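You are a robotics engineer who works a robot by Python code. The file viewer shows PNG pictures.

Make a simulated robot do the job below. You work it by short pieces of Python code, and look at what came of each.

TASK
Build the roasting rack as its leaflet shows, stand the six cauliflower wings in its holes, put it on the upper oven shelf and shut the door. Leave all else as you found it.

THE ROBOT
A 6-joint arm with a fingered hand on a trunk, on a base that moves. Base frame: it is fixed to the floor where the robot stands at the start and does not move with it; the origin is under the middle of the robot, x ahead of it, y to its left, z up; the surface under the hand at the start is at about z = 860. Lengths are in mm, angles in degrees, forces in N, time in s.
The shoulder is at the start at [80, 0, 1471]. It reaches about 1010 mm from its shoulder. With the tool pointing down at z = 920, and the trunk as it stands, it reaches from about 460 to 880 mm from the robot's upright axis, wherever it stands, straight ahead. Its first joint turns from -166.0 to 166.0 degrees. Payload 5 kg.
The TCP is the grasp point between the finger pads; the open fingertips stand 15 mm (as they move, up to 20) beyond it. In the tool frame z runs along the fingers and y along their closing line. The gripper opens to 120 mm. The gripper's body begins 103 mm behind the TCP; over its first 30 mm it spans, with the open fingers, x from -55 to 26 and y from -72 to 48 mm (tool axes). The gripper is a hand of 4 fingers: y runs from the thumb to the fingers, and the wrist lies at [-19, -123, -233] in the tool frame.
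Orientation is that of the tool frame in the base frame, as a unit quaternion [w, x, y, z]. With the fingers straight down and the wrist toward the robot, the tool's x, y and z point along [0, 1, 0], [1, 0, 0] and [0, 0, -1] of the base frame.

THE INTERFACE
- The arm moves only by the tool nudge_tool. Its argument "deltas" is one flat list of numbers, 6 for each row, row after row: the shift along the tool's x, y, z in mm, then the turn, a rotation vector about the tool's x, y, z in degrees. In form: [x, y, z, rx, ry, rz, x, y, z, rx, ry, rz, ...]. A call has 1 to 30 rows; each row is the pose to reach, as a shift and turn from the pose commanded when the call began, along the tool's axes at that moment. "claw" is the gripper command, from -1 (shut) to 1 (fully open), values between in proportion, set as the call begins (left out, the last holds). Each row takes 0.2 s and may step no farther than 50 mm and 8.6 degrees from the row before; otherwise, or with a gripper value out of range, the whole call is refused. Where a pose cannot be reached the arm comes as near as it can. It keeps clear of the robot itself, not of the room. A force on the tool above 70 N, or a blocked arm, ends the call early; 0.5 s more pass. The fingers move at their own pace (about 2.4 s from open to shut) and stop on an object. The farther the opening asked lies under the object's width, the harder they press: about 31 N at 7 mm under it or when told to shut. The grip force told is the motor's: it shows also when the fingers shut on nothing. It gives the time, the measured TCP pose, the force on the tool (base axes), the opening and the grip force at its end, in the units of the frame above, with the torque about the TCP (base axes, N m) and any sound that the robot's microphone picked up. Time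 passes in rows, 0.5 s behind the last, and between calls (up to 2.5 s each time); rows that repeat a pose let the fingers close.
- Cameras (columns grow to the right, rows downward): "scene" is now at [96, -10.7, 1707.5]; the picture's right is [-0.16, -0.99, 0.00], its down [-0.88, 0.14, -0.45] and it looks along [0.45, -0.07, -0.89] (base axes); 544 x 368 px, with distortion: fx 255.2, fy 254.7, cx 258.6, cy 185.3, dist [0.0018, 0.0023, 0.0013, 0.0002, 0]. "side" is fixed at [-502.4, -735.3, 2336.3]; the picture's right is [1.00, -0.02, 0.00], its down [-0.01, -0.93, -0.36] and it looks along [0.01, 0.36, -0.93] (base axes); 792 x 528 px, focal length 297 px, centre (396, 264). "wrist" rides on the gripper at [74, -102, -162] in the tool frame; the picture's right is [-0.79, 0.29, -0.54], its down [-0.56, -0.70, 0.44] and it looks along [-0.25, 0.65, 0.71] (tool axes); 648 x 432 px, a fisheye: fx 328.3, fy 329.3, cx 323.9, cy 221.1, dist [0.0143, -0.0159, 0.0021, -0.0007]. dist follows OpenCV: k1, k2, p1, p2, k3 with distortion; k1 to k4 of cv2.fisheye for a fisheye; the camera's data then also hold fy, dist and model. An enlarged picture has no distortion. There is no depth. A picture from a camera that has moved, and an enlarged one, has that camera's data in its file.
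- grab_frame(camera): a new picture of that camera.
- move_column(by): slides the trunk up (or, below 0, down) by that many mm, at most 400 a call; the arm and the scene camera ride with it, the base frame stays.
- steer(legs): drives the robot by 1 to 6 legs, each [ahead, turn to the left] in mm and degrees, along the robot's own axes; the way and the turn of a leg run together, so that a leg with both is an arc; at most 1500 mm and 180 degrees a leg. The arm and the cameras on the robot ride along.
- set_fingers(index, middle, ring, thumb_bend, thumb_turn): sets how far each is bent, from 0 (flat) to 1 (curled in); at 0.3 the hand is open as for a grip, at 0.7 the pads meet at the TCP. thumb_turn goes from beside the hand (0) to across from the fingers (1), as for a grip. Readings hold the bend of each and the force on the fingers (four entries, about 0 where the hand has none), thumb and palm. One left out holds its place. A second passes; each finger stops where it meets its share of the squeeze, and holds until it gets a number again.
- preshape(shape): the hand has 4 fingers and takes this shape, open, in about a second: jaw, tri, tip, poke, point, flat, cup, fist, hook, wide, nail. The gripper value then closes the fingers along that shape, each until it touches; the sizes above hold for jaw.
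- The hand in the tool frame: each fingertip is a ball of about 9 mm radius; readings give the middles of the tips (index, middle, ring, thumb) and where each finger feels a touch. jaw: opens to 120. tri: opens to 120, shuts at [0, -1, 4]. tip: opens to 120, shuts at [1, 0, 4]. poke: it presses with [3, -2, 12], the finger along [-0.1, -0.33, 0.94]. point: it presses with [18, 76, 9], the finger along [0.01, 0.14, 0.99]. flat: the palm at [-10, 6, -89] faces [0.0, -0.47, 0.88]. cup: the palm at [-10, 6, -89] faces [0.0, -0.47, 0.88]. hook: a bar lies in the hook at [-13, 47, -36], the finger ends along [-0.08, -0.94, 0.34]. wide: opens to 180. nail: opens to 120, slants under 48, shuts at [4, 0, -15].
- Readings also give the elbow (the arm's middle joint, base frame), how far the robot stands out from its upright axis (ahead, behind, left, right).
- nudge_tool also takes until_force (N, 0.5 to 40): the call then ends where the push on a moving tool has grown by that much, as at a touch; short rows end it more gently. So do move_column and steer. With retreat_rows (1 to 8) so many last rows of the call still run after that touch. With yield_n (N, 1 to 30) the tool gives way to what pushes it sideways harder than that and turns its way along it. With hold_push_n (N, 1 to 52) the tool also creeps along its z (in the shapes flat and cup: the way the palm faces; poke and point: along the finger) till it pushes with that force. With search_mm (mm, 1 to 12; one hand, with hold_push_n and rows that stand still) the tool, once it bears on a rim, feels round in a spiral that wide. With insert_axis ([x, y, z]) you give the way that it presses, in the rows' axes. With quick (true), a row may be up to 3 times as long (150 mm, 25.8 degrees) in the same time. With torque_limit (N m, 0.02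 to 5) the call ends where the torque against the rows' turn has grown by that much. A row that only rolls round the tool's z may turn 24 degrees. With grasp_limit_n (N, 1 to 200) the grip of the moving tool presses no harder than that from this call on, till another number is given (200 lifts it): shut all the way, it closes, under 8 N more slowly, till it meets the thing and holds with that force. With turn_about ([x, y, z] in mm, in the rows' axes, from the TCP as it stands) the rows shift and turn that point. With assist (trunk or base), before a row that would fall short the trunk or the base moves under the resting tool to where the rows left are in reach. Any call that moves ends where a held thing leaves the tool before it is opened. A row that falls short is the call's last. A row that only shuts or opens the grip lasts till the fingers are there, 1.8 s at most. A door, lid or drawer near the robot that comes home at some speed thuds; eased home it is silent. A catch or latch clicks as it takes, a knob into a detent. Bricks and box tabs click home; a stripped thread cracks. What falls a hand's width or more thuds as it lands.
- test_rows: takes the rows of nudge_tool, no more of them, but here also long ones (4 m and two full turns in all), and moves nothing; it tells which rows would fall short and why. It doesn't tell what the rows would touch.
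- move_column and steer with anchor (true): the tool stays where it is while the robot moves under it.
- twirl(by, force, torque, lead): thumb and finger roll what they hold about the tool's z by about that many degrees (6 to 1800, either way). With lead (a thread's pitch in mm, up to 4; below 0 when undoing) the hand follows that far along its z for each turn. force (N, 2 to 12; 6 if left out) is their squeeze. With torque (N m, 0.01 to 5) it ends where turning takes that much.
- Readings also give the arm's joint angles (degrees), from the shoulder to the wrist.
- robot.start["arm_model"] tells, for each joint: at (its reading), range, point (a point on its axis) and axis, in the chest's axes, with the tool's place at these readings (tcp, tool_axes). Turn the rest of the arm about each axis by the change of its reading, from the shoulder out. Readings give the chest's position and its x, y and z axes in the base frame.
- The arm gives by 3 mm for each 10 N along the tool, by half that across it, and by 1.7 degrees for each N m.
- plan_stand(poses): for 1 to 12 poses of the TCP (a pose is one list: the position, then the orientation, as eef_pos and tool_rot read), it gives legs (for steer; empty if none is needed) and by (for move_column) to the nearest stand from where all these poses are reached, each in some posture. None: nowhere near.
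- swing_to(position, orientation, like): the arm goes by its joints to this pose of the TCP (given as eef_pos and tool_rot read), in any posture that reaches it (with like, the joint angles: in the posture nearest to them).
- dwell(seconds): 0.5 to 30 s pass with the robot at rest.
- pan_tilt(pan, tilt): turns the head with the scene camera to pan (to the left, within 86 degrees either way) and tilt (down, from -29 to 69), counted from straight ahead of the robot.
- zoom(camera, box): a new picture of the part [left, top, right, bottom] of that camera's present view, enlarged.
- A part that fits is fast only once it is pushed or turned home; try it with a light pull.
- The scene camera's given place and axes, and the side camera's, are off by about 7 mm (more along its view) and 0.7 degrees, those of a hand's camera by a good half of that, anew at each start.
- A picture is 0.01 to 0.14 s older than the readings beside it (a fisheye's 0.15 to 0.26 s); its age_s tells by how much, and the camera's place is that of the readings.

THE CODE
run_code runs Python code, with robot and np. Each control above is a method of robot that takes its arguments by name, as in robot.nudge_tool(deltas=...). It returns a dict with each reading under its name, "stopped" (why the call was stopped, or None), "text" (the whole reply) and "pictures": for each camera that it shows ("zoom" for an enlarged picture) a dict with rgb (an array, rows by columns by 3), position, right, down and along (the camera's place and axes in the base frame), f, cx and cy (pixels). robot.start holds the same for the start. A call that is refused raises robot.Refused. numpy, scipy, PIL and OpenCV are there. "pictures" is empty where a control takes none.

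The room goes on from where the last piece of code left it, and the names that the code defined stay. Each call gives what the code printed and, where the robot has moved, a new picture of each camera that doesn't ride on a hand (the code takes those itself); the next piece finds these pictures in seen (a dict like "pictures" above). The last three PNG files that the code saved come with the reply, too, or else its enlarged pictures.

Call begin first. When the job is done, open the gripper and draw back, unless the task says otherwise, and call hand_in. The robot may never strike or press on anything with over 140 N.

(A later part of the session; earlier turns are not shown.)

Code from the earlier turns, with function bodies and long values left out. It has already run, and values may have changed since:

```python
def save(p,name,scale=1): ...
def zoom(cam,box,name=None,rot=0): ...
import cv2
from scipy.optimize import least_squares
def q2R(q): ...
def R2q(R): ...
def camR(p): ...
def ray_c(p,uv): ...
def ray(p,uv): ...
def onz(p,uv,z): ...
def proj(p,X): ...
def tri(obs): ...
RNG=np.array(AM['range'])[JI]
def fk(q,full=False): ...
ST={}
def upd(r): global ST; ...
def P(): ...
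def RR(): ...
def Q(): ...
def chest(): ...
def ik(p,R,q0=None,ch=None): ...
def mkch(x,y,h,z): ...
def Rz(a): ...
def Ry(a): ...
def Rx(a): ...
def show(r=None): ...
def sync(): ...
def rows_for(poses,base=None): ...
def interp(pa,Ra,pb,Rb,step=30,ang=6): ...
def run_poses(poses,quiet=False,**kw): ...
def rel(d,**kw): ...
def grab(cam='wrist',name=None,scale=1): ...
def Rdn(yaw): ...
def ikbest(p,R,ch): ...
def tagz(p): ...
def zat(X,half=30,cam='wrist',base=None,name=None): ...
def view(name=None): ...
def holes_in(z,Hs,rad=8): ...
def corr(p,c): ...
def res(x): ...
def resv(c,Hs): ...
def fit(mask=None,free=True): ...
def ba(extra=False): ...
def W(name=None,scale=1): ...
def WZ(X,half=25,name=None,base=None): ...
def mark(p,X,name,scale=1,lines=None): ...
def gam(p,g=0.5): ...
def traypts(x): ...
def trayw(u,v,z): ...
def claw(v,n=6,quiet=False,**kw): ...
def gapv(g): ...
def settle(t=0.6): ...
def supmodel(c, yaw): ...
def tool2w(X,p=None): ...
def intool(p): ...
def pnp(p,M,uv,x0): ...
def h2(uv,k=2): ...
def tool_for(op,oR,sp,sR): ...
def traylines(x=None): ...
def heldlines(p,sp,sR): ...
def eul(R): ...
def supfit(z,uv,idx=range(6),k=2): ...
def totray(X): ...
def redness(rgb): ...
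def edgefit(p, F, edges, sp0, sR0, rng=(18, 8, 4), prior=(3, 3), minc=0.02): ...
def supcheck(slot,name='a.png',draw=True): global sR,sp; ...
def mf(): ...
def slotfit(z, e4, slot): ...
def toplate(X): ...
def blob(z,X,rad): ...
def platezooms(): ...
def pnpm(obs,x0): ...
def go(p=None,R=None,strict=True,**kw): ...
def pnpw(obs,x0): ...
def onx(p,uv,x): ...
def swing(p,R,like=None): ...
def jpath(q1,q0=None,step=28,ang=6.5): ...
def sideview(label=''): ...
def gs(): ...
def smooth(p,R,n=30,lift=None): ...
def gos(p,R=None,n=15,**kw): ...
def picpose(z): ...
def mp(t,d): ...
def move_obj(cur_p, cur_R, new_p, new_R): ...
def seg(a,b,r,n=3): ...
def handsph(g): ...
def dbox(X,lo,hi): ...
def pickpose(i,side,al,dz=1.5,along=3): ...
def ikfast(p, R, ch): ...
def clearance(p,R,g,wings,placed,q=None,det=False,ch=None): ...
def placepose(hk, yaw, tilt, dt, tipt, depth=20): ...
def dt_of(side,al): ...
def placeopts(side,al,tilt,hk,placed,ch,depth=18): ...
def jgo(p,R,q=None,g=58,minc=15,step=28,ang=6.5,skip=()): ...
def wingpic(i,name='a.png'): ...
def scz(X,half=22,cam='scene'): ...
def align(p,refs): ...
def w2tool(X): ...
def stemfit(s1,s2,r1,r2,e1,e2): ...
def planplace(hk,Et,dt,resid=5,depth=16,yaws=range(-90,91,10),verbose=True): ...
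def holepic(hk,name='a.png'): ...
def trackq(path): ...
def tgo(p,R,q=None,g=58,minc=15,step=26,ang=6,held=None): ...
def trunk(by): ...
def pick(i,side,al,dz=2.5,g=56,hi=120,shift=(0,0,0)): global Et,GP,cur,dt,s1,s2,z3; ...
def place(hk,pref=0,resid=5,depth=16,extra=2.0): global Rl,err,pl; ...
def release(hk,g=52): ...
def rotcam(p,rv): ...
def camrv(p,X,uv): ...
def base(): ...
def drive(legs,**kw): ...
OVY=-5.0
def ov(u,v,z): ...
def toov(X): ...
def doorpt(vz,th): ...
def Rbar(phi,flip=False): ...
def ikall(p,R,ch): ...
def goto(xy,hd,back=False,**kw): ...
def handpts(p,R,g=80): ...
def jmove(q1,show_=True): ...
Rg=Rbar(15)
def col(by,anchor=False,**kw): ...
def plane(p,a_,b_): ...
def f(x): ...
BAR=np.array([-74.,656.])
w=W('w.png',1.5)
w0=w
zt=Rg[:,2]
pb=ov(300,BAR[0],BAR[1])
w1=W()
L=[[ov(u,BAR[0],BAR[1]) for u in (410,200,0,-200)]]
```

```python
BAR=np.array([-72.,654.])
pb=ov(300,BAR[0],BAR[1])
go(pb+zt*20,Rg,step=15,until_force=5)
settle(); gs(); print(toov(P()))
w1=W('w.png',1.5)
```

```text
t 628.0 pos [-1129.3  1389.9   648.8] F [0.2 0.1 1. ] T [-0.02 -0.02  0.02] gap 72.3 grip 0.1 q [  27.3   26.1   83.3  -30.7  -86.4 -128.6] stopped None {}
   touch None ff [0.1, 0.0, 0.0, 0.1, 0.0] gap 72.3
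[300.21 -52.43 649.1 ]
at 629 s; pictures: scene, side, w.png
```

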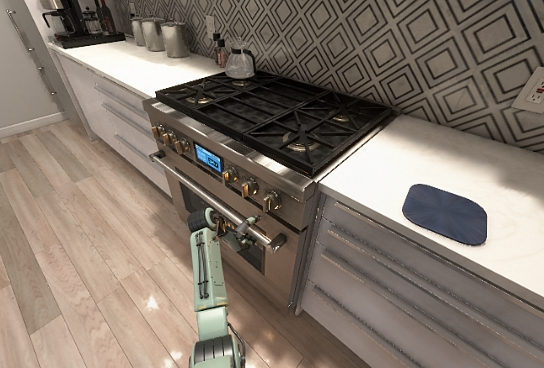

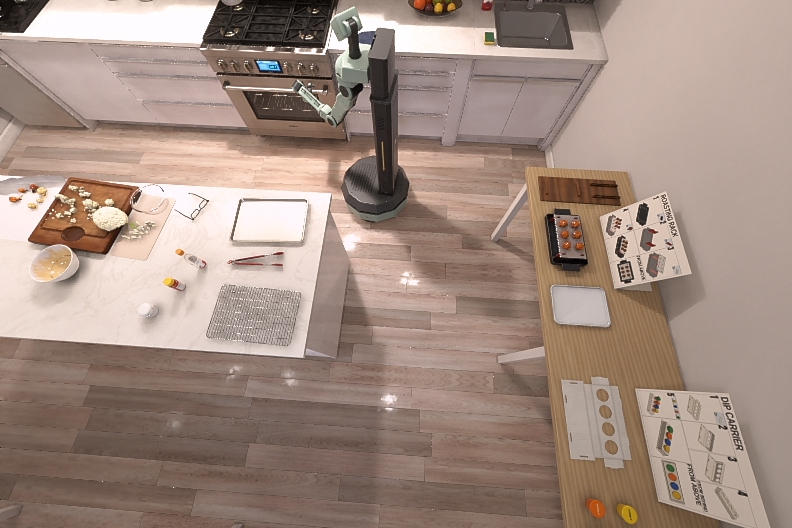

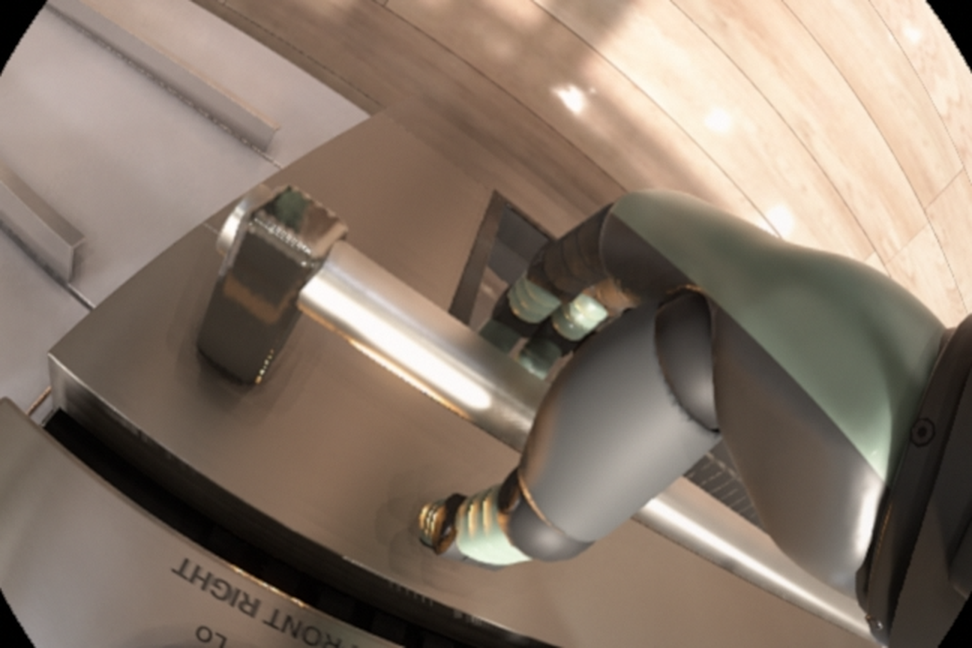

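```python
claw(-1,n=9); settle(); gs(); print(mf())
w1=W('w.png',1.5)
```

```text
t 633.3 pos [-1129.8  1392.6   650.3] F [-2.   6.3  1.3] T [-0.01  0.19 -0.14] gap 4.9 grip 31.0 q [  27.5   26.4   83.1  -30.6  -86.1 -128.5] stopped None {}
   tips [[9.4, 8.3, 3.6], [-13.0, 1.5, -0.2], [-35.1, 2.9, -0.3], [0.0, -7.5, 1.5]] ff [26.8, 0.0, 5.4, 0.1, 35.0, 0.0] bend [0.7, 0.73, 0.71, 0.67, 1.0]
   touch [[12.5, 14.9, -21.3], None, [-37.6, 14.1, -18.4], [1.9, -12.1, -22.9]] ff [26.6, 0.1, 5.7, 0.1, 34.5] gap 4.8
[-1.92  5.75  0.27]
at 634 s; pictures: scene, side, w.png
```

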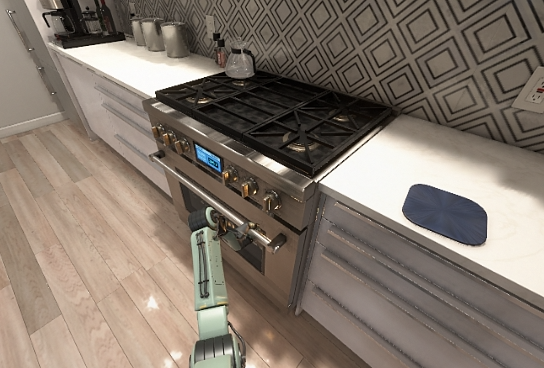

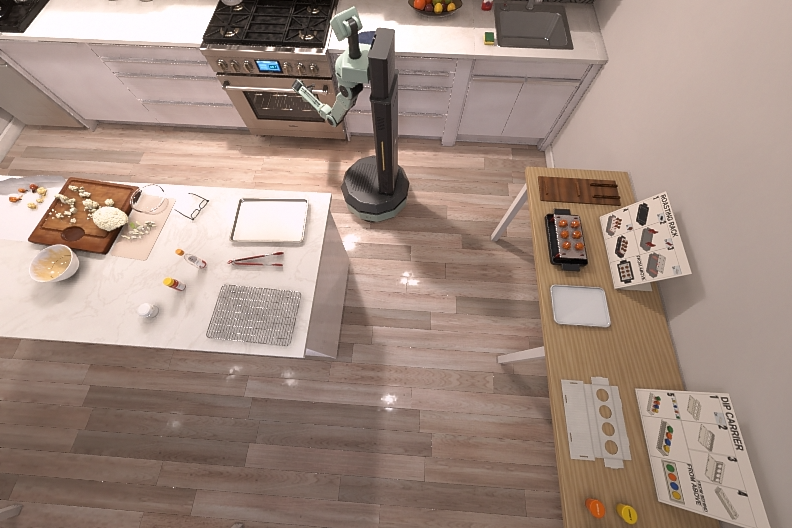

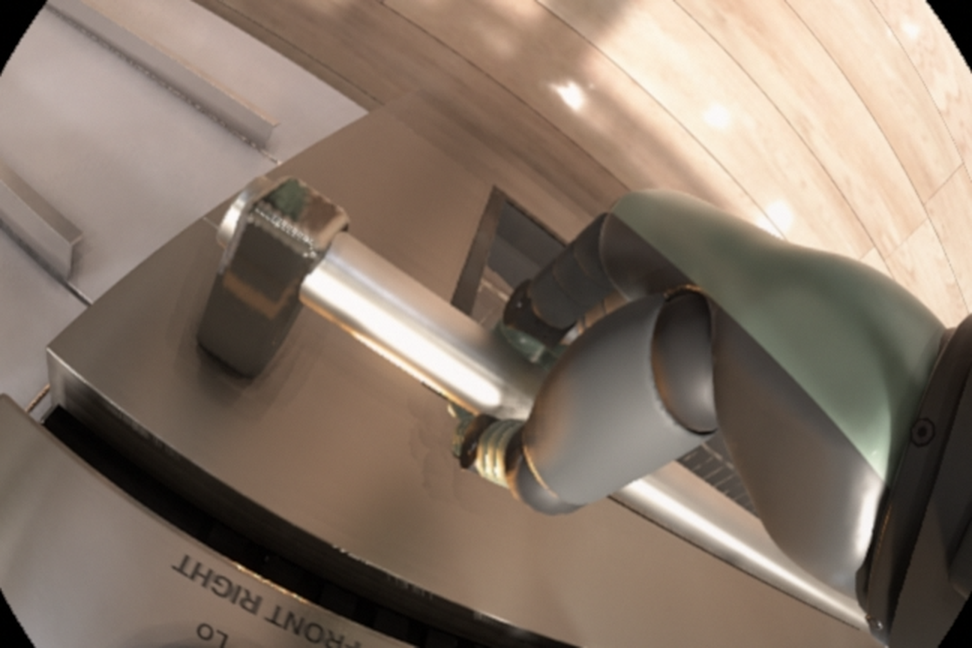

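```python
sync()
bt=np.array([0,1.5,-27.])
bo=toov(P()+RR()@bt); print('bar',bo)
BAR=bo[1:].copy(); HINGE=np.array([5.,190.]); UB=bo[0]
def barpose(th,relang=15):
    R=Rbar(relang-th); b=doorpt(BAR,th); return ov(UB,b[0],b[1])-R@bt,R
LOG=[]
def Fo(): return mf()@Rz(OVY)
def pull(t0,t1,r0=15,r1=15,step=1.5,**kw):
    n=max(1,int(np.ceil(abs(t1-t0)/step)))
    poses=[barpose(t0+(t1-t0)*i/n,r0+(r1-r0)*i/n) for i in range(1,n+1)]
    r=run_poses(poses,**kw); settle(); gs()
    b=toov(P()+RR()@bt); F=Fo(); t=np.radians(t1); d=b[1:]-HINGE; d/=np.linalg.norm(d)
    print('bar',b,'F oven',F,'radial',round(F[1:]@d,1),'tang(open +)',round(F[1:]@np.array([-d[1],d[0]]),1)); LOG.append((t1,b,F)); return r
pull(0,4,step=0.7)
pull(4,8,step=1)
```

```text
bar [299.67 -75.94 655.84]
t 635.4 pos [-1130.1  1362.3   646. ] F [ 1.7 11.   3.1] T [-0.1  -0.14 -0.02] gap 4.9 grip 31.4 q [  23.8   22.6   86.   -35.6  -85.1 -125.2] stopped None {}
   touch [[7.2, 15.8, -21.0], None, [-38.0, 13.9, -19.4], [0.4, -12.0, -22.7]] ff [26.6, 0.0, 3.6, 0.1, 37.9] gap 4.9
bar [ 301.97 -106.5   649.5 ] F oven [ 1.2  11.02  3.16] radial 0.5 tang(open +) -11.5
t 637.2 pos [-1135.   1328.2   637.3] F [-0.4  4.7  0.2] T [ 0.05  0.05 -0.08] gap 4.6 grip 31.1 q [  19.2   18.9   87.9  -40.7  -84.2 -120.5] stopped None {}
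   touch [[14.2, 15.2, -21.2], None, [-39.3, 14.2, -18.7], [1.9, -11.1, -22.8]] ff [32.6, 0.1, 4.6, 0.0, 35.7] gap 4.9
bar [ 298.94 -141.38  639.02] F oven [-2.09  4.05 -0.05] radial -1.3 tang(open +) -3.8
at 638 s; pictures: scene, side
```

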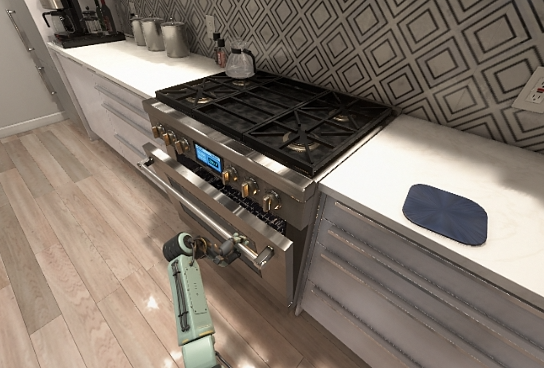

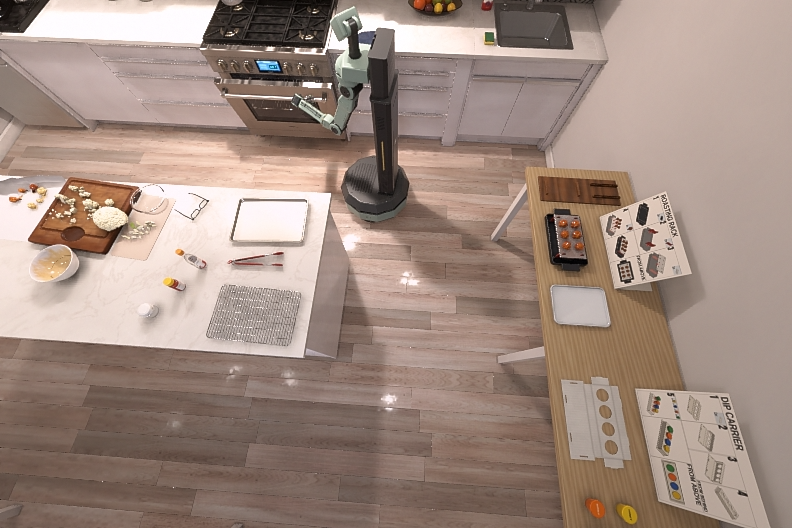

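```python
claw(-1,n=3,grasp_limit_n=14)
pull(8,18,15,19)
pull(18,30,19,25)
```

```text
t 638.9 pos [-1134.3  1327.    637.7] F [1.5 3.3 0. ] T [ 0.06  0.11 -0.08] gap 4.0 grip 15.0 q [  19.2   18.7   87.9  -40.8  -84.  -120.2] stopped None {}
   tips [[9.4, 8.6, 4.9], [-13.9, 3.7, 3.1], [-36.2, 4.1, 0.5], [0.2, -8.2, 1.8]] ff [13.3, 0.0, 1.9, 0.0, 14.9, 0.0] bend [0.69, 0.72, 0.71, 0.67, 1.0]
t 640.8 pos [-1140.9  1252.5   607.8] F [-0.1  4.7 -0.3] T [ 0.15  0.02 -0.02] gap 2.1 grip 13.8 q [   9.4   13.    87.2  -49.8  -83.7 -108.2] stopped None {}
   touch [[12.0, 14.5, -21.6], None, [-38.2, 14.2, -19.2], [1.3, -11.9, -23.9]] ff [14.5, 0.0, 1.4, 0.0, 13.1] gap 2.1
bar [ 300.81 -217.03  606.62] F oven [-1.57  5.06  0.23] radial -2.2 tang(open +) -4.6
t 643.3 pos [-1146.1  1171.5   554.1] F [ 1.1  7.5 -0.5] T [0.24 0.05 0.05] gap 1.4 grip 13.7 q [ -2.1  11.1  76.7 -58.5 -84.9 -91. ] stopped None {}
   touch [[10.9, 15.5, -22.1], None, [-37.6, 14.8, -20.6], [1.7, -10.9, -24.4]] ff [16.8, 0.0, 1.8, 0.0, 11.5] gap 1.4
bar [ 302.77 -297.9   550.02] F oven [0.19 7.61 0.03] radial -4.9 tang(open +) -5.8
at 644 s; pictures: scene, side
```

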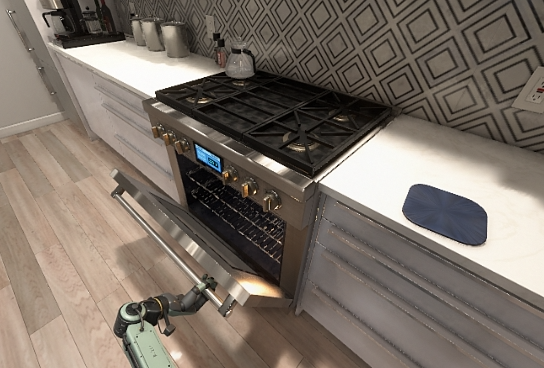

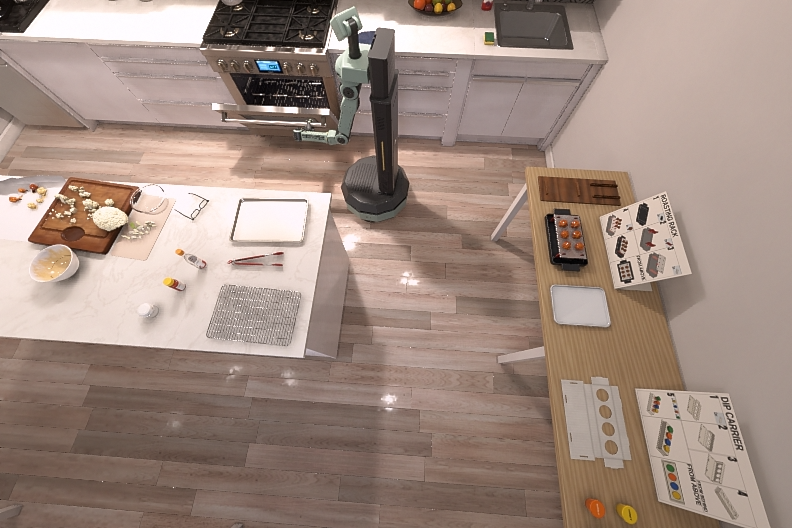

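```python
b_=base(); print(b_, ST['chest position'])
cp=np.array(ST['chest position'])
for cz in (1099,1000,900,800,740):
    ch=(np.array([cp[0],cp[1],cz]),chest()[1]); q=Q(); out=[]
    for th,ra in ((30,25),(40,30),(50,35),(60,38),(70,40),(80,42),(90,45)):
        p,R=barpose(th,ra); q,e=ik(p,R,q,ch); out.append((th,round(e),np.round(q).astype(int).tolist()))
    print(cz); [print('   ',o) for o in out]
print(RNG)
```

```text
[-661.5  839.7  168.1] [-661.6, 838.6, 1098.5]
1099
    (30, 0, [-2, 11, 77, -58, -85, -91])
    (40, 0, [-10, 15, 59, -63, -86, -74])
    (50, 8, [-17, 32, 12, -67, -80, -44])
    (60, 75, [-22, 28, 12, -68, -79, -39])
    (70, 150, [-26, 25, 12, -69, -77, -35])
    (80, 228, [-27, 22, 12, -70, -74, -33])
    (90, 303, [-26, 19, 12, -73, -69, -31])
1000
    (30, 0, [-2, 11, 94, -58, -94, -105])
    (40, 0, [-10, 11, 81, -63, -94, -90])
    (50, 0, [-17, 15, 60, -66, -94, -73])
    (60, 15, [-22, 32, 12, -68, -88, -42])
    (70, 87, [-26, 28, 12, -70, -86, -38])
    (80, 163, [-28, 25, 12, -71, -83, -35])
    (90, 236, [-27, 22, 12, -74, -78, -33])
900
    (30, 0, [-2, 15, 106, -60, -102, -119])
    (40, 0, [-10, 12, 97, -65, -102, -105])
    (50, 0, [-17, 12, 82, -68, -101, -90])
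    (60, 0, [-22, 17, 57, -71, -100, -70])
    (70, 26, [-25, 32, 12, -71, -94, -42])
    (80, 99, [-27, 28, 12, -73, -92, -38])
    (90, 170, [-27, 24, 12, -75, -87, -36])
800
    (30, 0, [-2, 23, 113, -64, -110, -133])
    (40, 0, [-10, 17, 108, -69, -108, -120])
    (50, 0, [-17, 13, 97, -72, -107, -106])
    (60, 0, [-22, 13, 80, -75, -106, -89])
    (70, 0, [-25, 19, 51, -77, -105, -67])
    (80, 37, [-26, 32, 12, -76, -100, -42])
    (90, 105, [-27, 27, 12, -78, -96, -39])
740
    (30, 0, [-2, 29, 116, -67, -113, -142])
    (40, 0, [-11, 21, 112, -72, -111, -130])
    (50, 0, [-17, 16, 104, -75, -109, -115])
    (60, 0, [-22, 13, 89, -78, -108, -99])
    (70, 0, [-25, 16, 67, -80, -107, -80])
    (80, 0, [-26, 34, 12, -77, -104, -45])
    (90, 67, [-26, 29, 12, -80, -101, -41])
[[-164.  164.]
 [ -66.  124.]
 [   2.  147.]
 [-164.  164.]
 [-115.  115.]
 [-172.  172.]]
at 644 s; pictures: none, as the robot has not moved
```

```python
HINGE=np.array([8.,190.])
pull(30,38,25,29)
col(-200,anchor=True); print(Fo())
pull(38,52,29,36)
```

```text
t 645.4 pos [-1151.2  1124.9   508.3] F [1.6 8.4 0.2] T [0.24 0.04 0.04] gap 2.9 grip 13.8 q [ -8.8  13.3  62.9 -62.7 -85.2 -77.1] stopped None {}
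   touch [[11.4, 15.2, -24.0], None, [-39.3, 15.3, -22.6], [1.1, -10.4, -24.1]] ff [16.3, 0.0, 1.5, 0.0, 10.4] gap 2.9
bar [ 301.81 -344.44  502.55] F oven [-0.46  8.67 -0.08] radial -6.5 tang(open +) -5.7
chest 900.3 tcp(oven) [ 302.17 -318.07  507.9 ] None
[1.81 8.63 0.24]
t 652.5 pos [-1157.9  1061.1   420.1] F [ 7.4 18.6  0. ] T [ 0.48 -0.11  0.11] gap 3.8 grip 13.7 q [ -17.9   12.    77.9  -69.4 -100.6  -86.4] stopped None {}
   touch [[9.9, 17.3, -22.9], None, [-38.0, 16.1, -21.2], [2.2, -8.6, -23.5]] ff [18.5, 0.1, 4.8, 0.0, 8.8] gap 3.8
bar [ 300.6  -407.63  411.01] F oven [ 6.4  18.37 -0.44] radial -16.4 tang(open +) -8.2
at 653 s; pictures: scene, side
```

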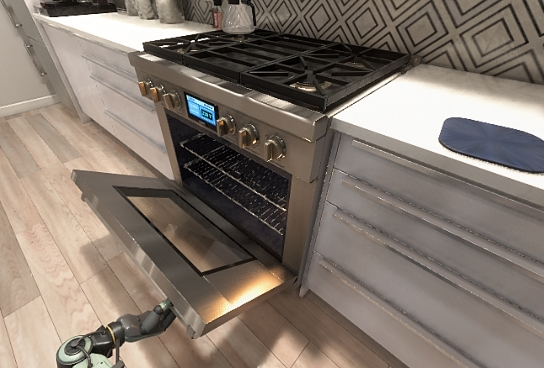

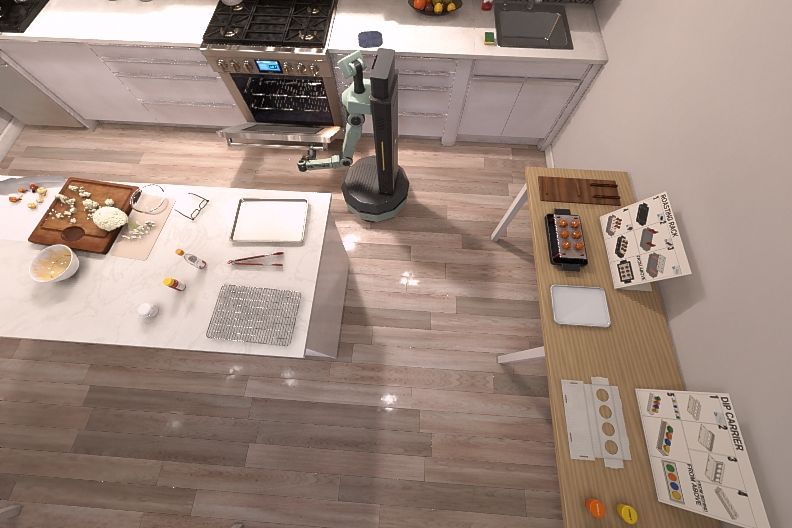

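```python
pts=np.array([BAR]+[l[1][1:] for l in LOG])
f=lambda x:np.linalg.norm(pts-x[:2],axis=1)-x[2]
s=least_squares(f,[5,190,470]); print(s.x,s.fun)
# with hinge v fixed
for hv in (-10,0,10,20,30):
    g=least_squares(lambda x:np.linalg.norm(pts-np.array([hv,x[0]]),axis=1)-x[1],[190,470]); print(hv,g.x,g.fun)
sc=grab('scene','s.png',2)
mark(sc,[ov(462,-12,190),ov(462,30,190),ov(462,10,210)],'s.png',2)
z=scz(ov(462,0,200),30); save(z,'z.png')
```

```text
[  7.22 196.91 466.57] [-0.16  0.1  -0.15  0.5   0.1  -0.65  0.27]
-10 [219.91 439.44] [ 1.44  0.86 -0.22 -0.8  -1.43 -1.57  1.72]
0 [206.56 455.16] [ 0.48  0.4  -0.18 -0.03 -0.52 -1.02  0.86]
10 [193.18 470.98] [-0.41 -0.02 -0.14  0.7   0.33 -0.51  0.04]
20 [179.74 486.89] [-1.23 -0.4  -0.09  1.38  1.12 -0.05 -0.74]
30 [166.28 502.89] [-2.   -0.75 -0.04  2.02  1.86  0.38 -1.48]
at 653 s; pictures: s.png, z.png
```

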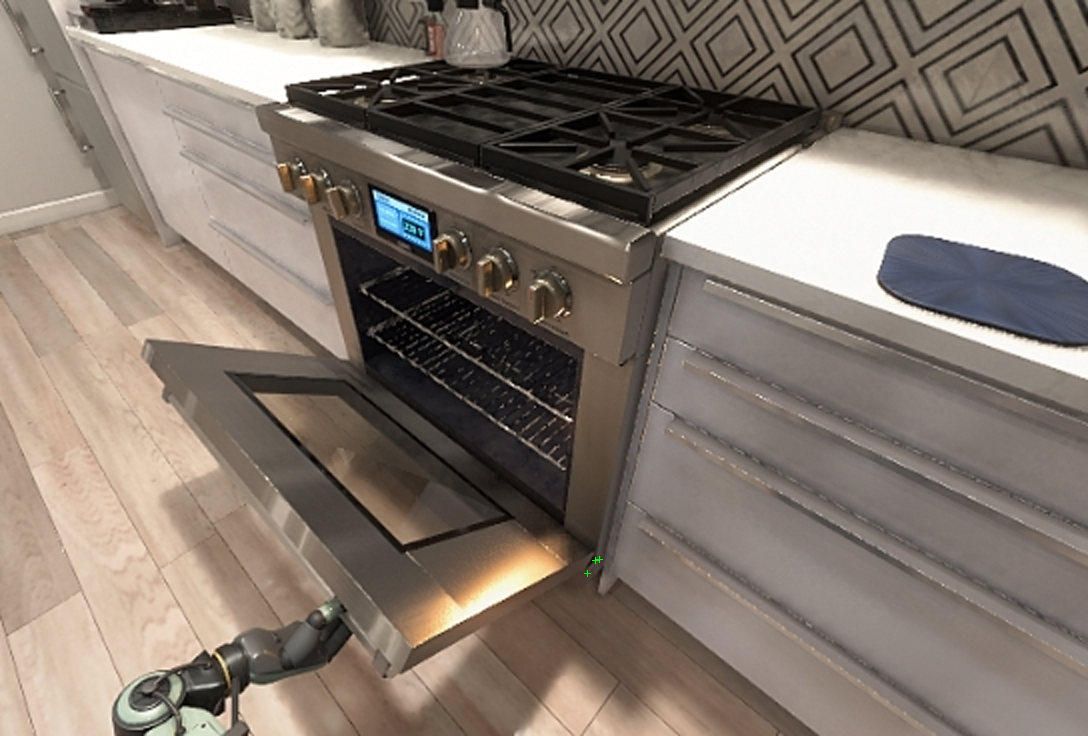

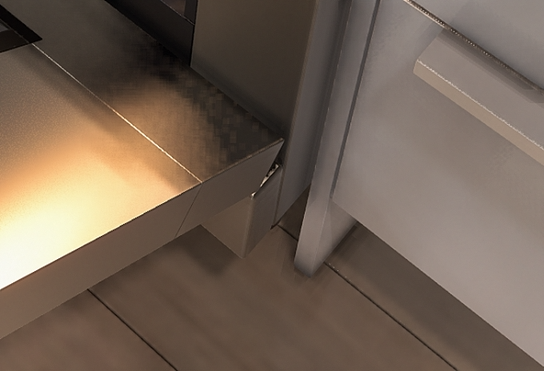

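```python
HINGE=np.array([7.,199.])
def doorang():
    b=toov(P()+RR()@bt)[1:]-HINGE; d=BAR-HINGE
    return np.degrees(np.arctan2(d[0]*b[1]-d[1]*b[0],d@b))
th=doorang(); print(th)
pull(th,th+1,36,37,step=.5)
col(-140,anchor=True); print(Fo())
th=doorang()
pull(th,62,37,39)
```

```text
52.627977405081175
t 653.8 pos [-1157.2  1058.    412.8] F [ 5.6 10.8  0. ] T [ 0.27 -0.09  0.09] gap 3.8 grip 14.3 q [ -18.1   12.3   76.4  -69.1 -100.5  -85. ] stopped None {}
   touch [[8.7, 17.0, -23.4], None, [-37.7, 15.3, -22.5], [2.4, -10.1, -23.1]] ff [14.9, 0.0, 3.2, 0.1, 10.1] gap 3.8
bar [ 301.48 -410.63  403.64] F oven [ 4.35 10.47  0.05] radial -9.4 tang(open +) -4.7
chest 759.8 tcp(oven) [ 301.06 -385.63  412.3 ] None
[ 1.77  9.91 -0.22]
t 659.2 pos [-1162.   1031.9   353.9] F [6.  8.  0.8] T [ 0.19 -0.04  0.15] gap 2.5 grip 14.1 q [ -21.7   12.7   84.4  -77.8 -106.   -93.8] stopped None {}
   touch [[11.4, 15.3, -22.6], None, [-38.2, 14.5, -20.6], [3.2, -10.1, -24.1]] ff [16.9, 0.1, 1.4, 0.0, 13.7] gap 2.0
bar [ 299.05 -435.93  341.79] F oven [5.93 9.12 1.04] radial -8.4 tang(open +) -3.8
at 660 s; pictures: scene, side
```

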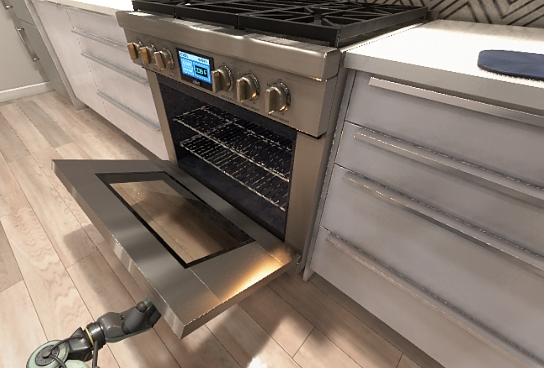

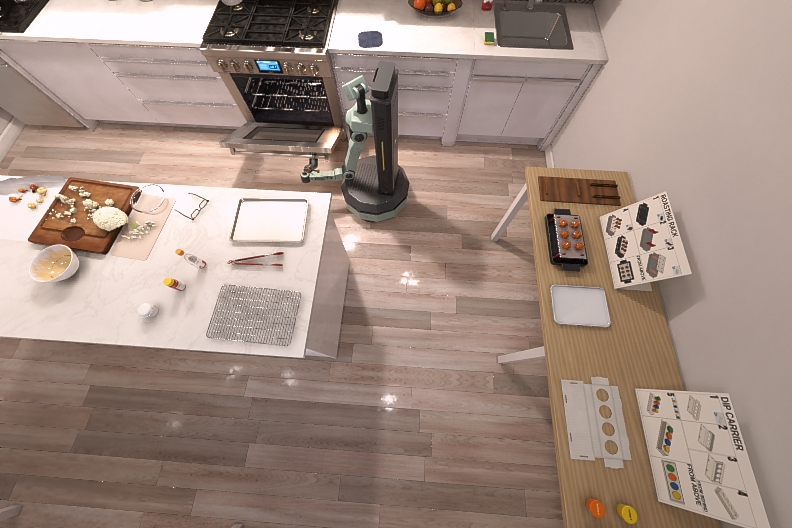

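```python
HINGE=np.array([7.,203.]); UB+=2
th=doorang(); print(th)
pull(th,73,39,42)
th=doorang(); print(th)
pull(73,72.6,42,42)
```

```text
62.22325140679568
t 661.8 pos [-1162.2  1013.5   273.3] F [1.2 7.7 2.3] T [0.19 0.05 0.07] gap 2.9 grip 14.5 q [ -24.    16.8   58.7  -79.9 -104.8  -73.2] stopped None {}
   touch [[10.5, 16.4, -23.4], None, [-38.3, 16.0, -21.1], [2.6, -10.9, -24.3]] ff [17.3, 0.1, 1.3, 0.0, 13.7] gap 2.9
bar [ 300.56 -452.29  258.06] F oven [1.21 7.87 1.17] radial -7.7 tang(open +) -2.1
72.78467975921944
t 662.8 pos [-1161.3  1013.3   273.7] F [1.6 6.2 0.6] T [ 0.19 -0.08  0.04] gap 3.6 grip 14.0 q [ -24.    16.4   59.8  -79.7 -104.8  -73.9] stopped None {}
   touch [[9.6, 17.7, -25.6], None, [-37.9, 16.3, -21.6], [2.3, -9.5, -24.2]] ff [15.5, 0.0, 1.9, 0.0, 11.3] gap 3.2
bar [ 301.19 -452.6   258.76] F oven [ 0.83  6.24 -0.33] radial -6.2 tang(open +) -0.4
at 663 s; pictures: scene, side
```

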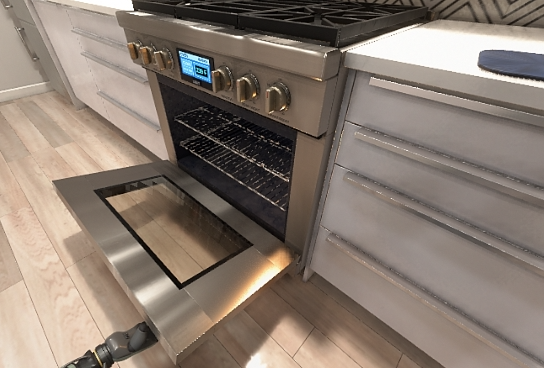

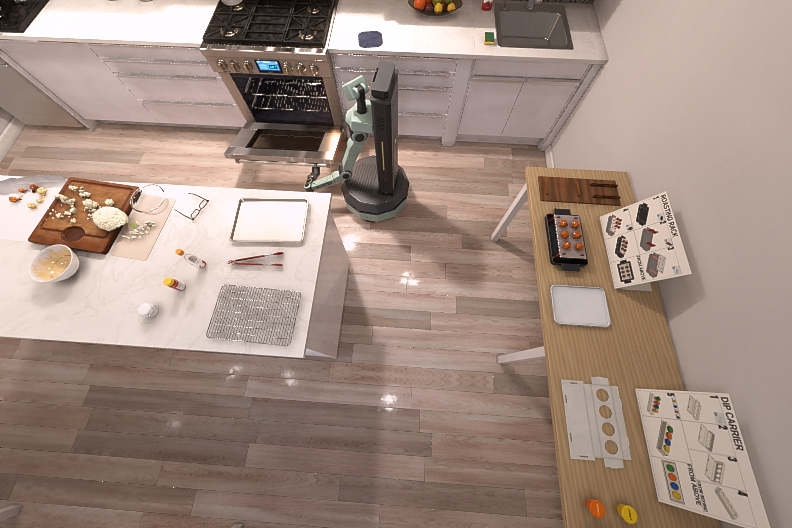

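```python
sa=grab('scene')
GRAB_DOOR=(P().copy(),RR().copy(),Q().copy(),base().copy(),list(ST['chest position']))
claw(gapv(44),n=6); settle(2.0); gs(); print(Fo())
sb=grab('scene')
print(np.abs(sa['rgb'].astype(int)-sb['rgb']).mean())
w=W('w.png',1.5)
```

```text
t 667.0 pos [-1161.3  1013.7   273.5] F [ 0.8 -0.2 -0.2] T [ 0.   -0.02  0.  ] gap 43.6 grip 0.0 q [ -23.9   16.5   59.4  -79.7 -104.7  -73.7] stopped None {}
   tips [[7.7, 31.1, 5.6], [-14.9, 30.1, 4.9], [-35.4, 30.8, -0.3], [-1.0, -32.0, 2.2]] ff [0.0, 0.0, 0.0, 0.0, 0.0, 0.0] bend [0.55, 0.56, 0.55, 0.55, 1.0]
   touch None ff [0.0, 0.1, 0.0, 0.0, 0.0] gap 43.6
[-0.14 -0.08 -0.08]
1.923286977834612
at 669 s; pictures: scene, side, w.png
```

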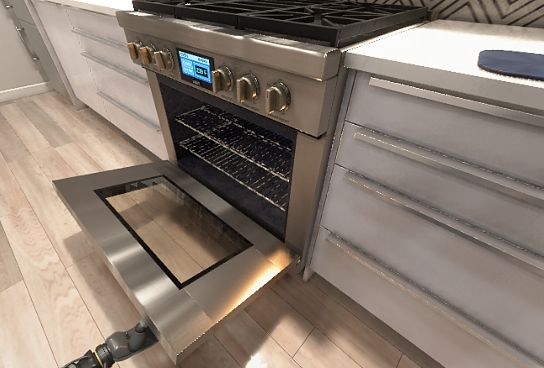

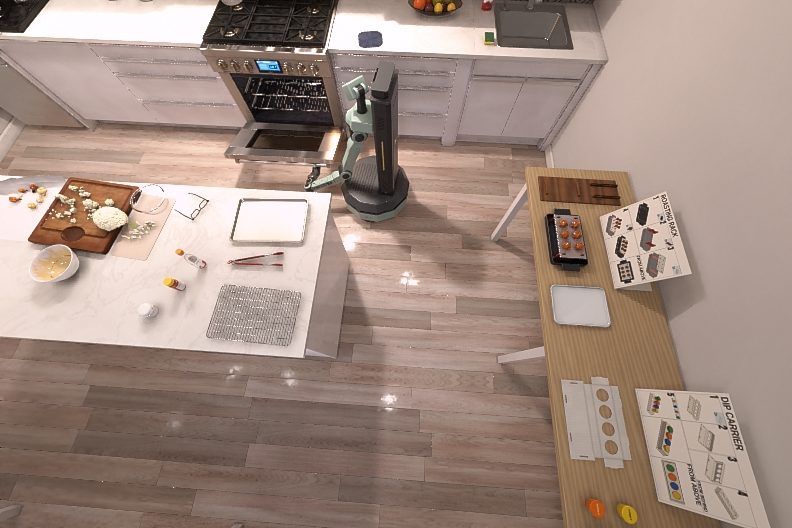

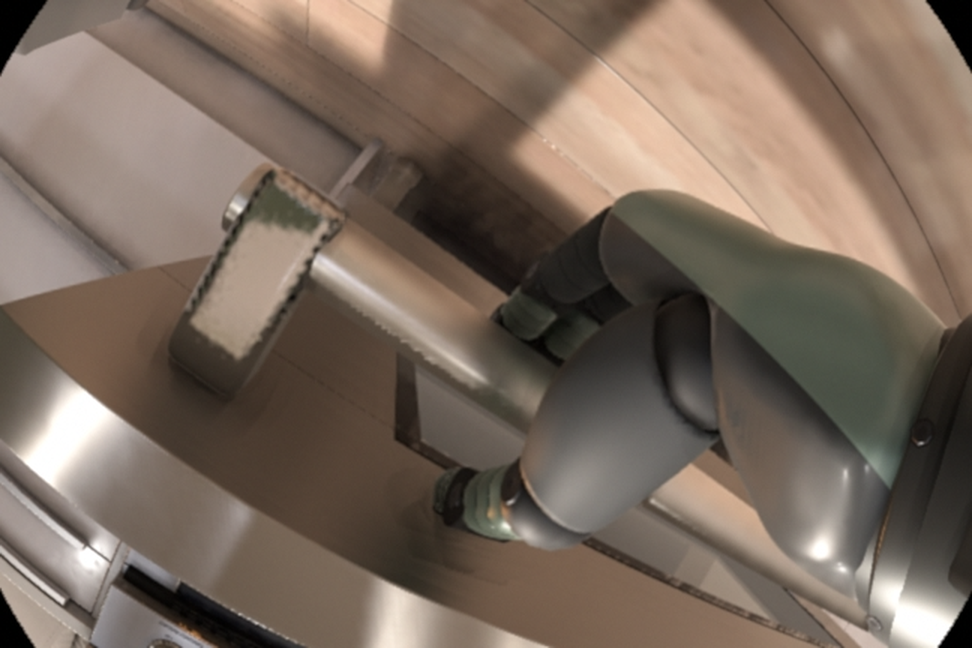

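```python
sync()
p0=P(); R0=RR()
go(p0-R0[:,2]*60,step=15,until_force=5)
print(toov(P()))
rel(Rz(OVY)@np.array([0,-120,0]),step=25,until_force=5)
print(toov(P()))
```

```text
t 671.9 pos [-1166.7   959.7   247. ] F [-0.4 -0.1 -0.3] T [-0.02  0.01 -0.01] gap 43.6 grip 0.0 q [ -30.1   22.4   45.7  -74.5 -108.5  -64.1] stopped None {}
OFF by [-1.03 -2.77  4.42]
[ 300.62 -483.94  247.  ]
Traceback (most recent call last):
  File "code126", line 5, in <module>
    rel(Rz(OVY)@np.array([0,-120,0]),step=25,until_force=5)
    ~~~^^^^^^^^^^^^^^^^^^^^^^^^^^^^^^^^^^^^^^^^^^^^^^^^^^^^
  File "code5", line 74, in rel
    def rel(d,**kw): return go(CMD[0]+np.array(d,float),**kw)
                            ~~^^^^^^^^^^^^^^^^^^^^^^^^^^^^^^^
  File "code47", line 5, in go
    r=_go(p,R,**kw)
  File "code5", line 69, in go
    if e>3: raise Exception('unreachable %s err %.1f q %s'%(pp,e,q))
            ^^^^^^^^^^^^^^^^^^^^^^^^^^^^^^^^^^^^^^^^^^^^^^^^^^^^^^^^
Exception: unreachable [-1174.04   866.83   242.58] err 3.2 q [ -39.32   39.81   11.91  -63.81 -110.36  -45.1 ]
at 672 s; pictures: scene, side
```

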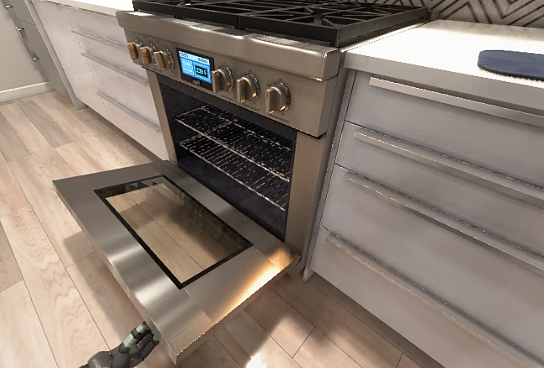

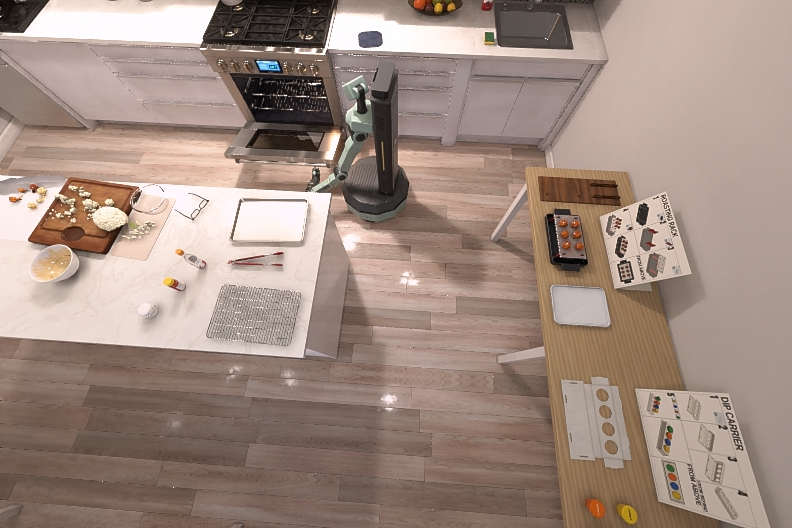

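```python
sync()
print(doorpt([-12,711],73),doorpt([33,711],73))
go(ov(300,-560,275),step=25,until_force=5)
go(ov(300,-570,330),Rbar(-20),step=25,until_force=5)
col(200)
```

```text
[-484.36  333.36] [-471.2   376.39]
Traceback (most recent call last):
  File "code127", line 3, in <module>
    go(ov(300,-560,275),step=25,until_force=5)
    ~~^^^^^^^^^^^^^^^^^^^^^^^^^^^^^^^^^^^^^^^^
  File "code47", line 5, in go
    r=_go(p,R,**kw)
  File "code5", line 69, in go
    if e>3: raise Exception('unreachable %s err %.1f q %s'%(pp,e,q))
            ^^^^^^^^^^^^^^^^^^^^^^^^^^^^^^^^^^^^^^^^^^^^^^^^^^^^^^^^
Exception: unreachable [-1173.95   883.98   275.  ] err 4.7 q [ -37.51   27.47   42.13  -71.72 -115.    -63.59]
at 672 s; pictures: none, as the robot has not moved
```

```python
R1=Rz(20)@Rbar(-25)
for p,R in ((ov(300,-545,270),R1),(ov(300,-560,330),Rz(25)@Rbar(-15))):
    print(ik(p,R))
go(ov(300,-545,270),R1,step=25,until_force=5)
go(ov(300,-560,330),Rz(25)@Rbar(-15),step=25,until_force=5)
col(200)
```

```text
(array([ -40.96,    9.68,   72.92,  -75.96, -102.18,  -79.59]), 3.149571056716023e-13)
(array([ -42.65,    6.33,   95.01,  -69.92, -104.2 ,  -96.69]), 3.3792303645274307e-13)
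t 674.9 pos [-1172.    899.4   268.7] F [-0.5  0.2  0.3] T [-0.01 -0.03  0.02] gap 43.6 grip 0.0 q [ -40.8   10.1   72.3  -76.  -102.5  -79.4] stopped None {}
t 677.9 pos [-1173.9   882.8   327.9] F [ 0.7 -0.6 -0.2] T [ 0.01 -0.02  0.02] gap 43.6 grip 0.1 q [ -42.7    6.5   94.7  -69.7 -104.5  -96.4] stopped None {}
chest 957.6 tcp(oven) [ 299.55 -561.23  528.3 ] None
at 681 s; pictures: scene, side
```

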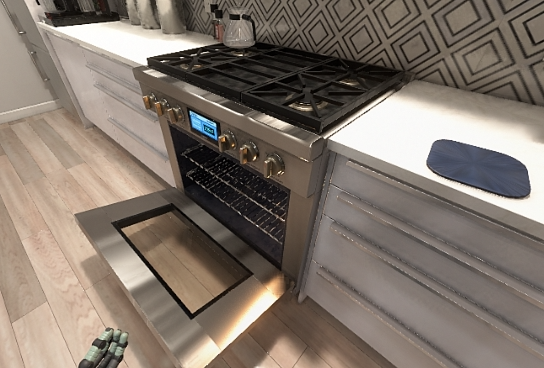

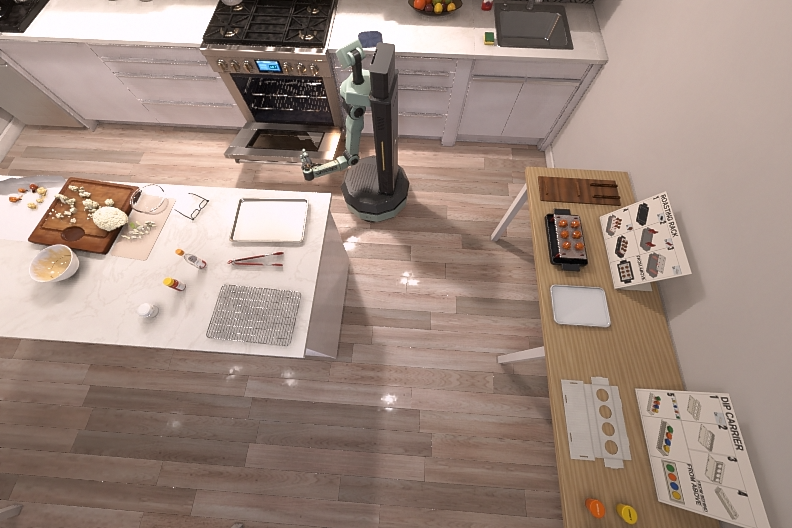

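```python
col(100)
Rv=Rz(25)@Rbar(-15)
for p in (ov(250,-300,640),ov(50,-280,640),ov(330,-230,560)): print(ik(p,Rv))
go(ov(250,-300,640),Rv,step=35)
settle(); wA=W('wA.png',2)
```

```text
chest 1058.8 tcp(oven) [ 301.  -561.7  628.1] None
(array([  -4.93,    2.36,  101.64,  -60.68,  -71.61, -114.16]), 2.412219045571376e-13)
(array([  -3.62,   33.26,   56.29,  -65.58,  -63.88, -100.88]), 2.5758345530694435e-13)
(array([   7.96,   -7.61,   98.76,  -61.55,  -54.2 , -108.54]), 1.2668217515519395e-12)
t 685.8 pos [-1202.1  1150.2   641.8] F [ 0.  -0.6  0. ] T [-0.04  0.   -0.02] gap 43.6 grip 0.0 q [  -4.8    2.5  101.8  -60.6  -71.6 -114.5] stopped None {}
at 686 s; pictures: scene, side, wA.png
```

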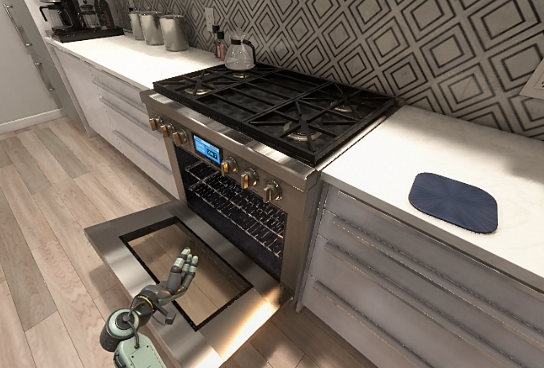

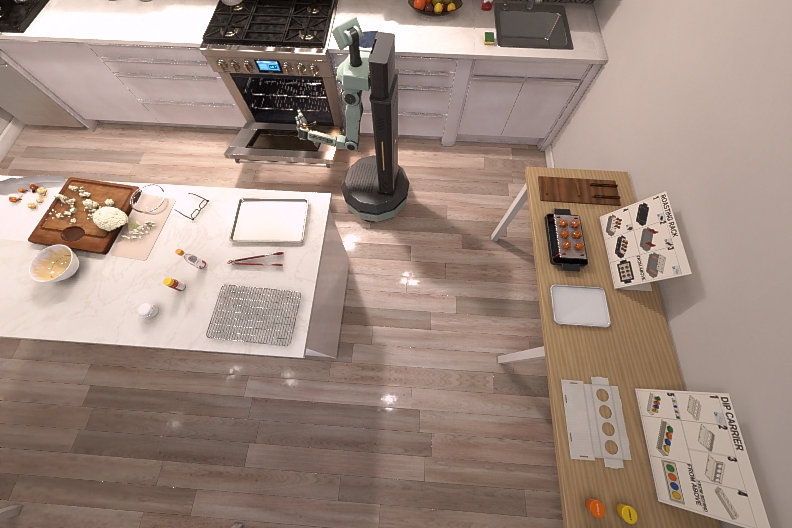

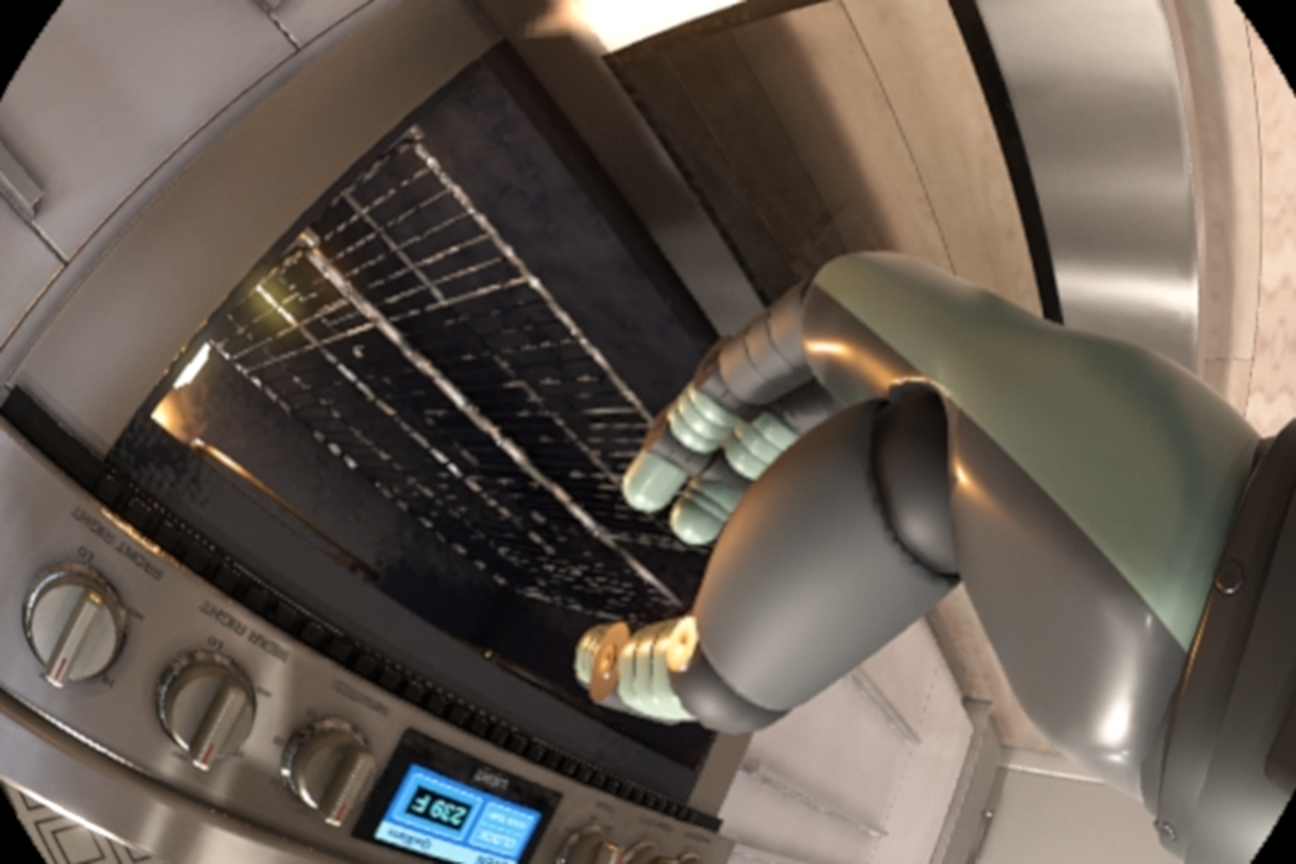

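```python
def virt(p,X,f=700,w=1200,h=800,name=None,g=0.7):
    c=np.array(p['position'],float); a=np.array(X)-c; a/=np.linalg.norm(a); r=np.cross(a,[0,0,1.]); r/=np.linalg.norm(r); d=np.cross(a,r)
    xs,ys=np.meshgrid(np.arange(w),np.arange(h))
    D=a+((xs-w/2)/f)[...,None]*r+((ys-h/2)/f)[...,None]*d
    uv=proj(p,(c+300*D).reshape(-1,3)).reshape(h,w,2).astype(np.float32)
    im=cv2.remap(p['rgb'],uv[...,0],uv[...,1],cv2.INTER_CUBIC)
    im=(255*(im/255.)**g).astype(np.uint8)
    out=dict(rgb=im,position=c,right=r,down=d,along=a,f=f,cx=w/2,cy=h/2)
    if name: save(out,name)
    return out
vA=virt(wA,ov(150,100,520),name='vA.png')
go(ov(50,-280,640),Rv,step=35); settle(); wB=W()
vB=virt(wB,ov(50,100,520),name='vB.png')
go(ov(200,-200,520),Rv,step=35); settle(); wC=W()
vC=virt(wC,ov(150,100,520),name='vC.png')
print(toov(wA['position']),toov(wB['position']),toov(wC['position']))
```

```text
t 688.0 pos [-1400.   1186.6   643.9] F [-0.2 -0.2 -0.2] T [0.01 0.01 0.02] gap 43.6 grip 0.2 q [  -3.6   33.7   55.7  -66.2  -64.  -100.4] stopped None {}
t 690.3 pos [-1244.4  1251.8   521.7] F [ 0.   0.4 -0.1] T [0.02 0.02 0.01] gap 43.7 grip 0.1 q [  7.4  13.   68.1 -69.1 -50.5 -96.5] stopped None {}
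[ 395.69 -433.22  699.8 ] [ 194.18 -412.02  700.39] [ 344.28 -333.14  579.89]
at 691 s; pictures: scene, side, vA.png, vB.png, vC.png
```

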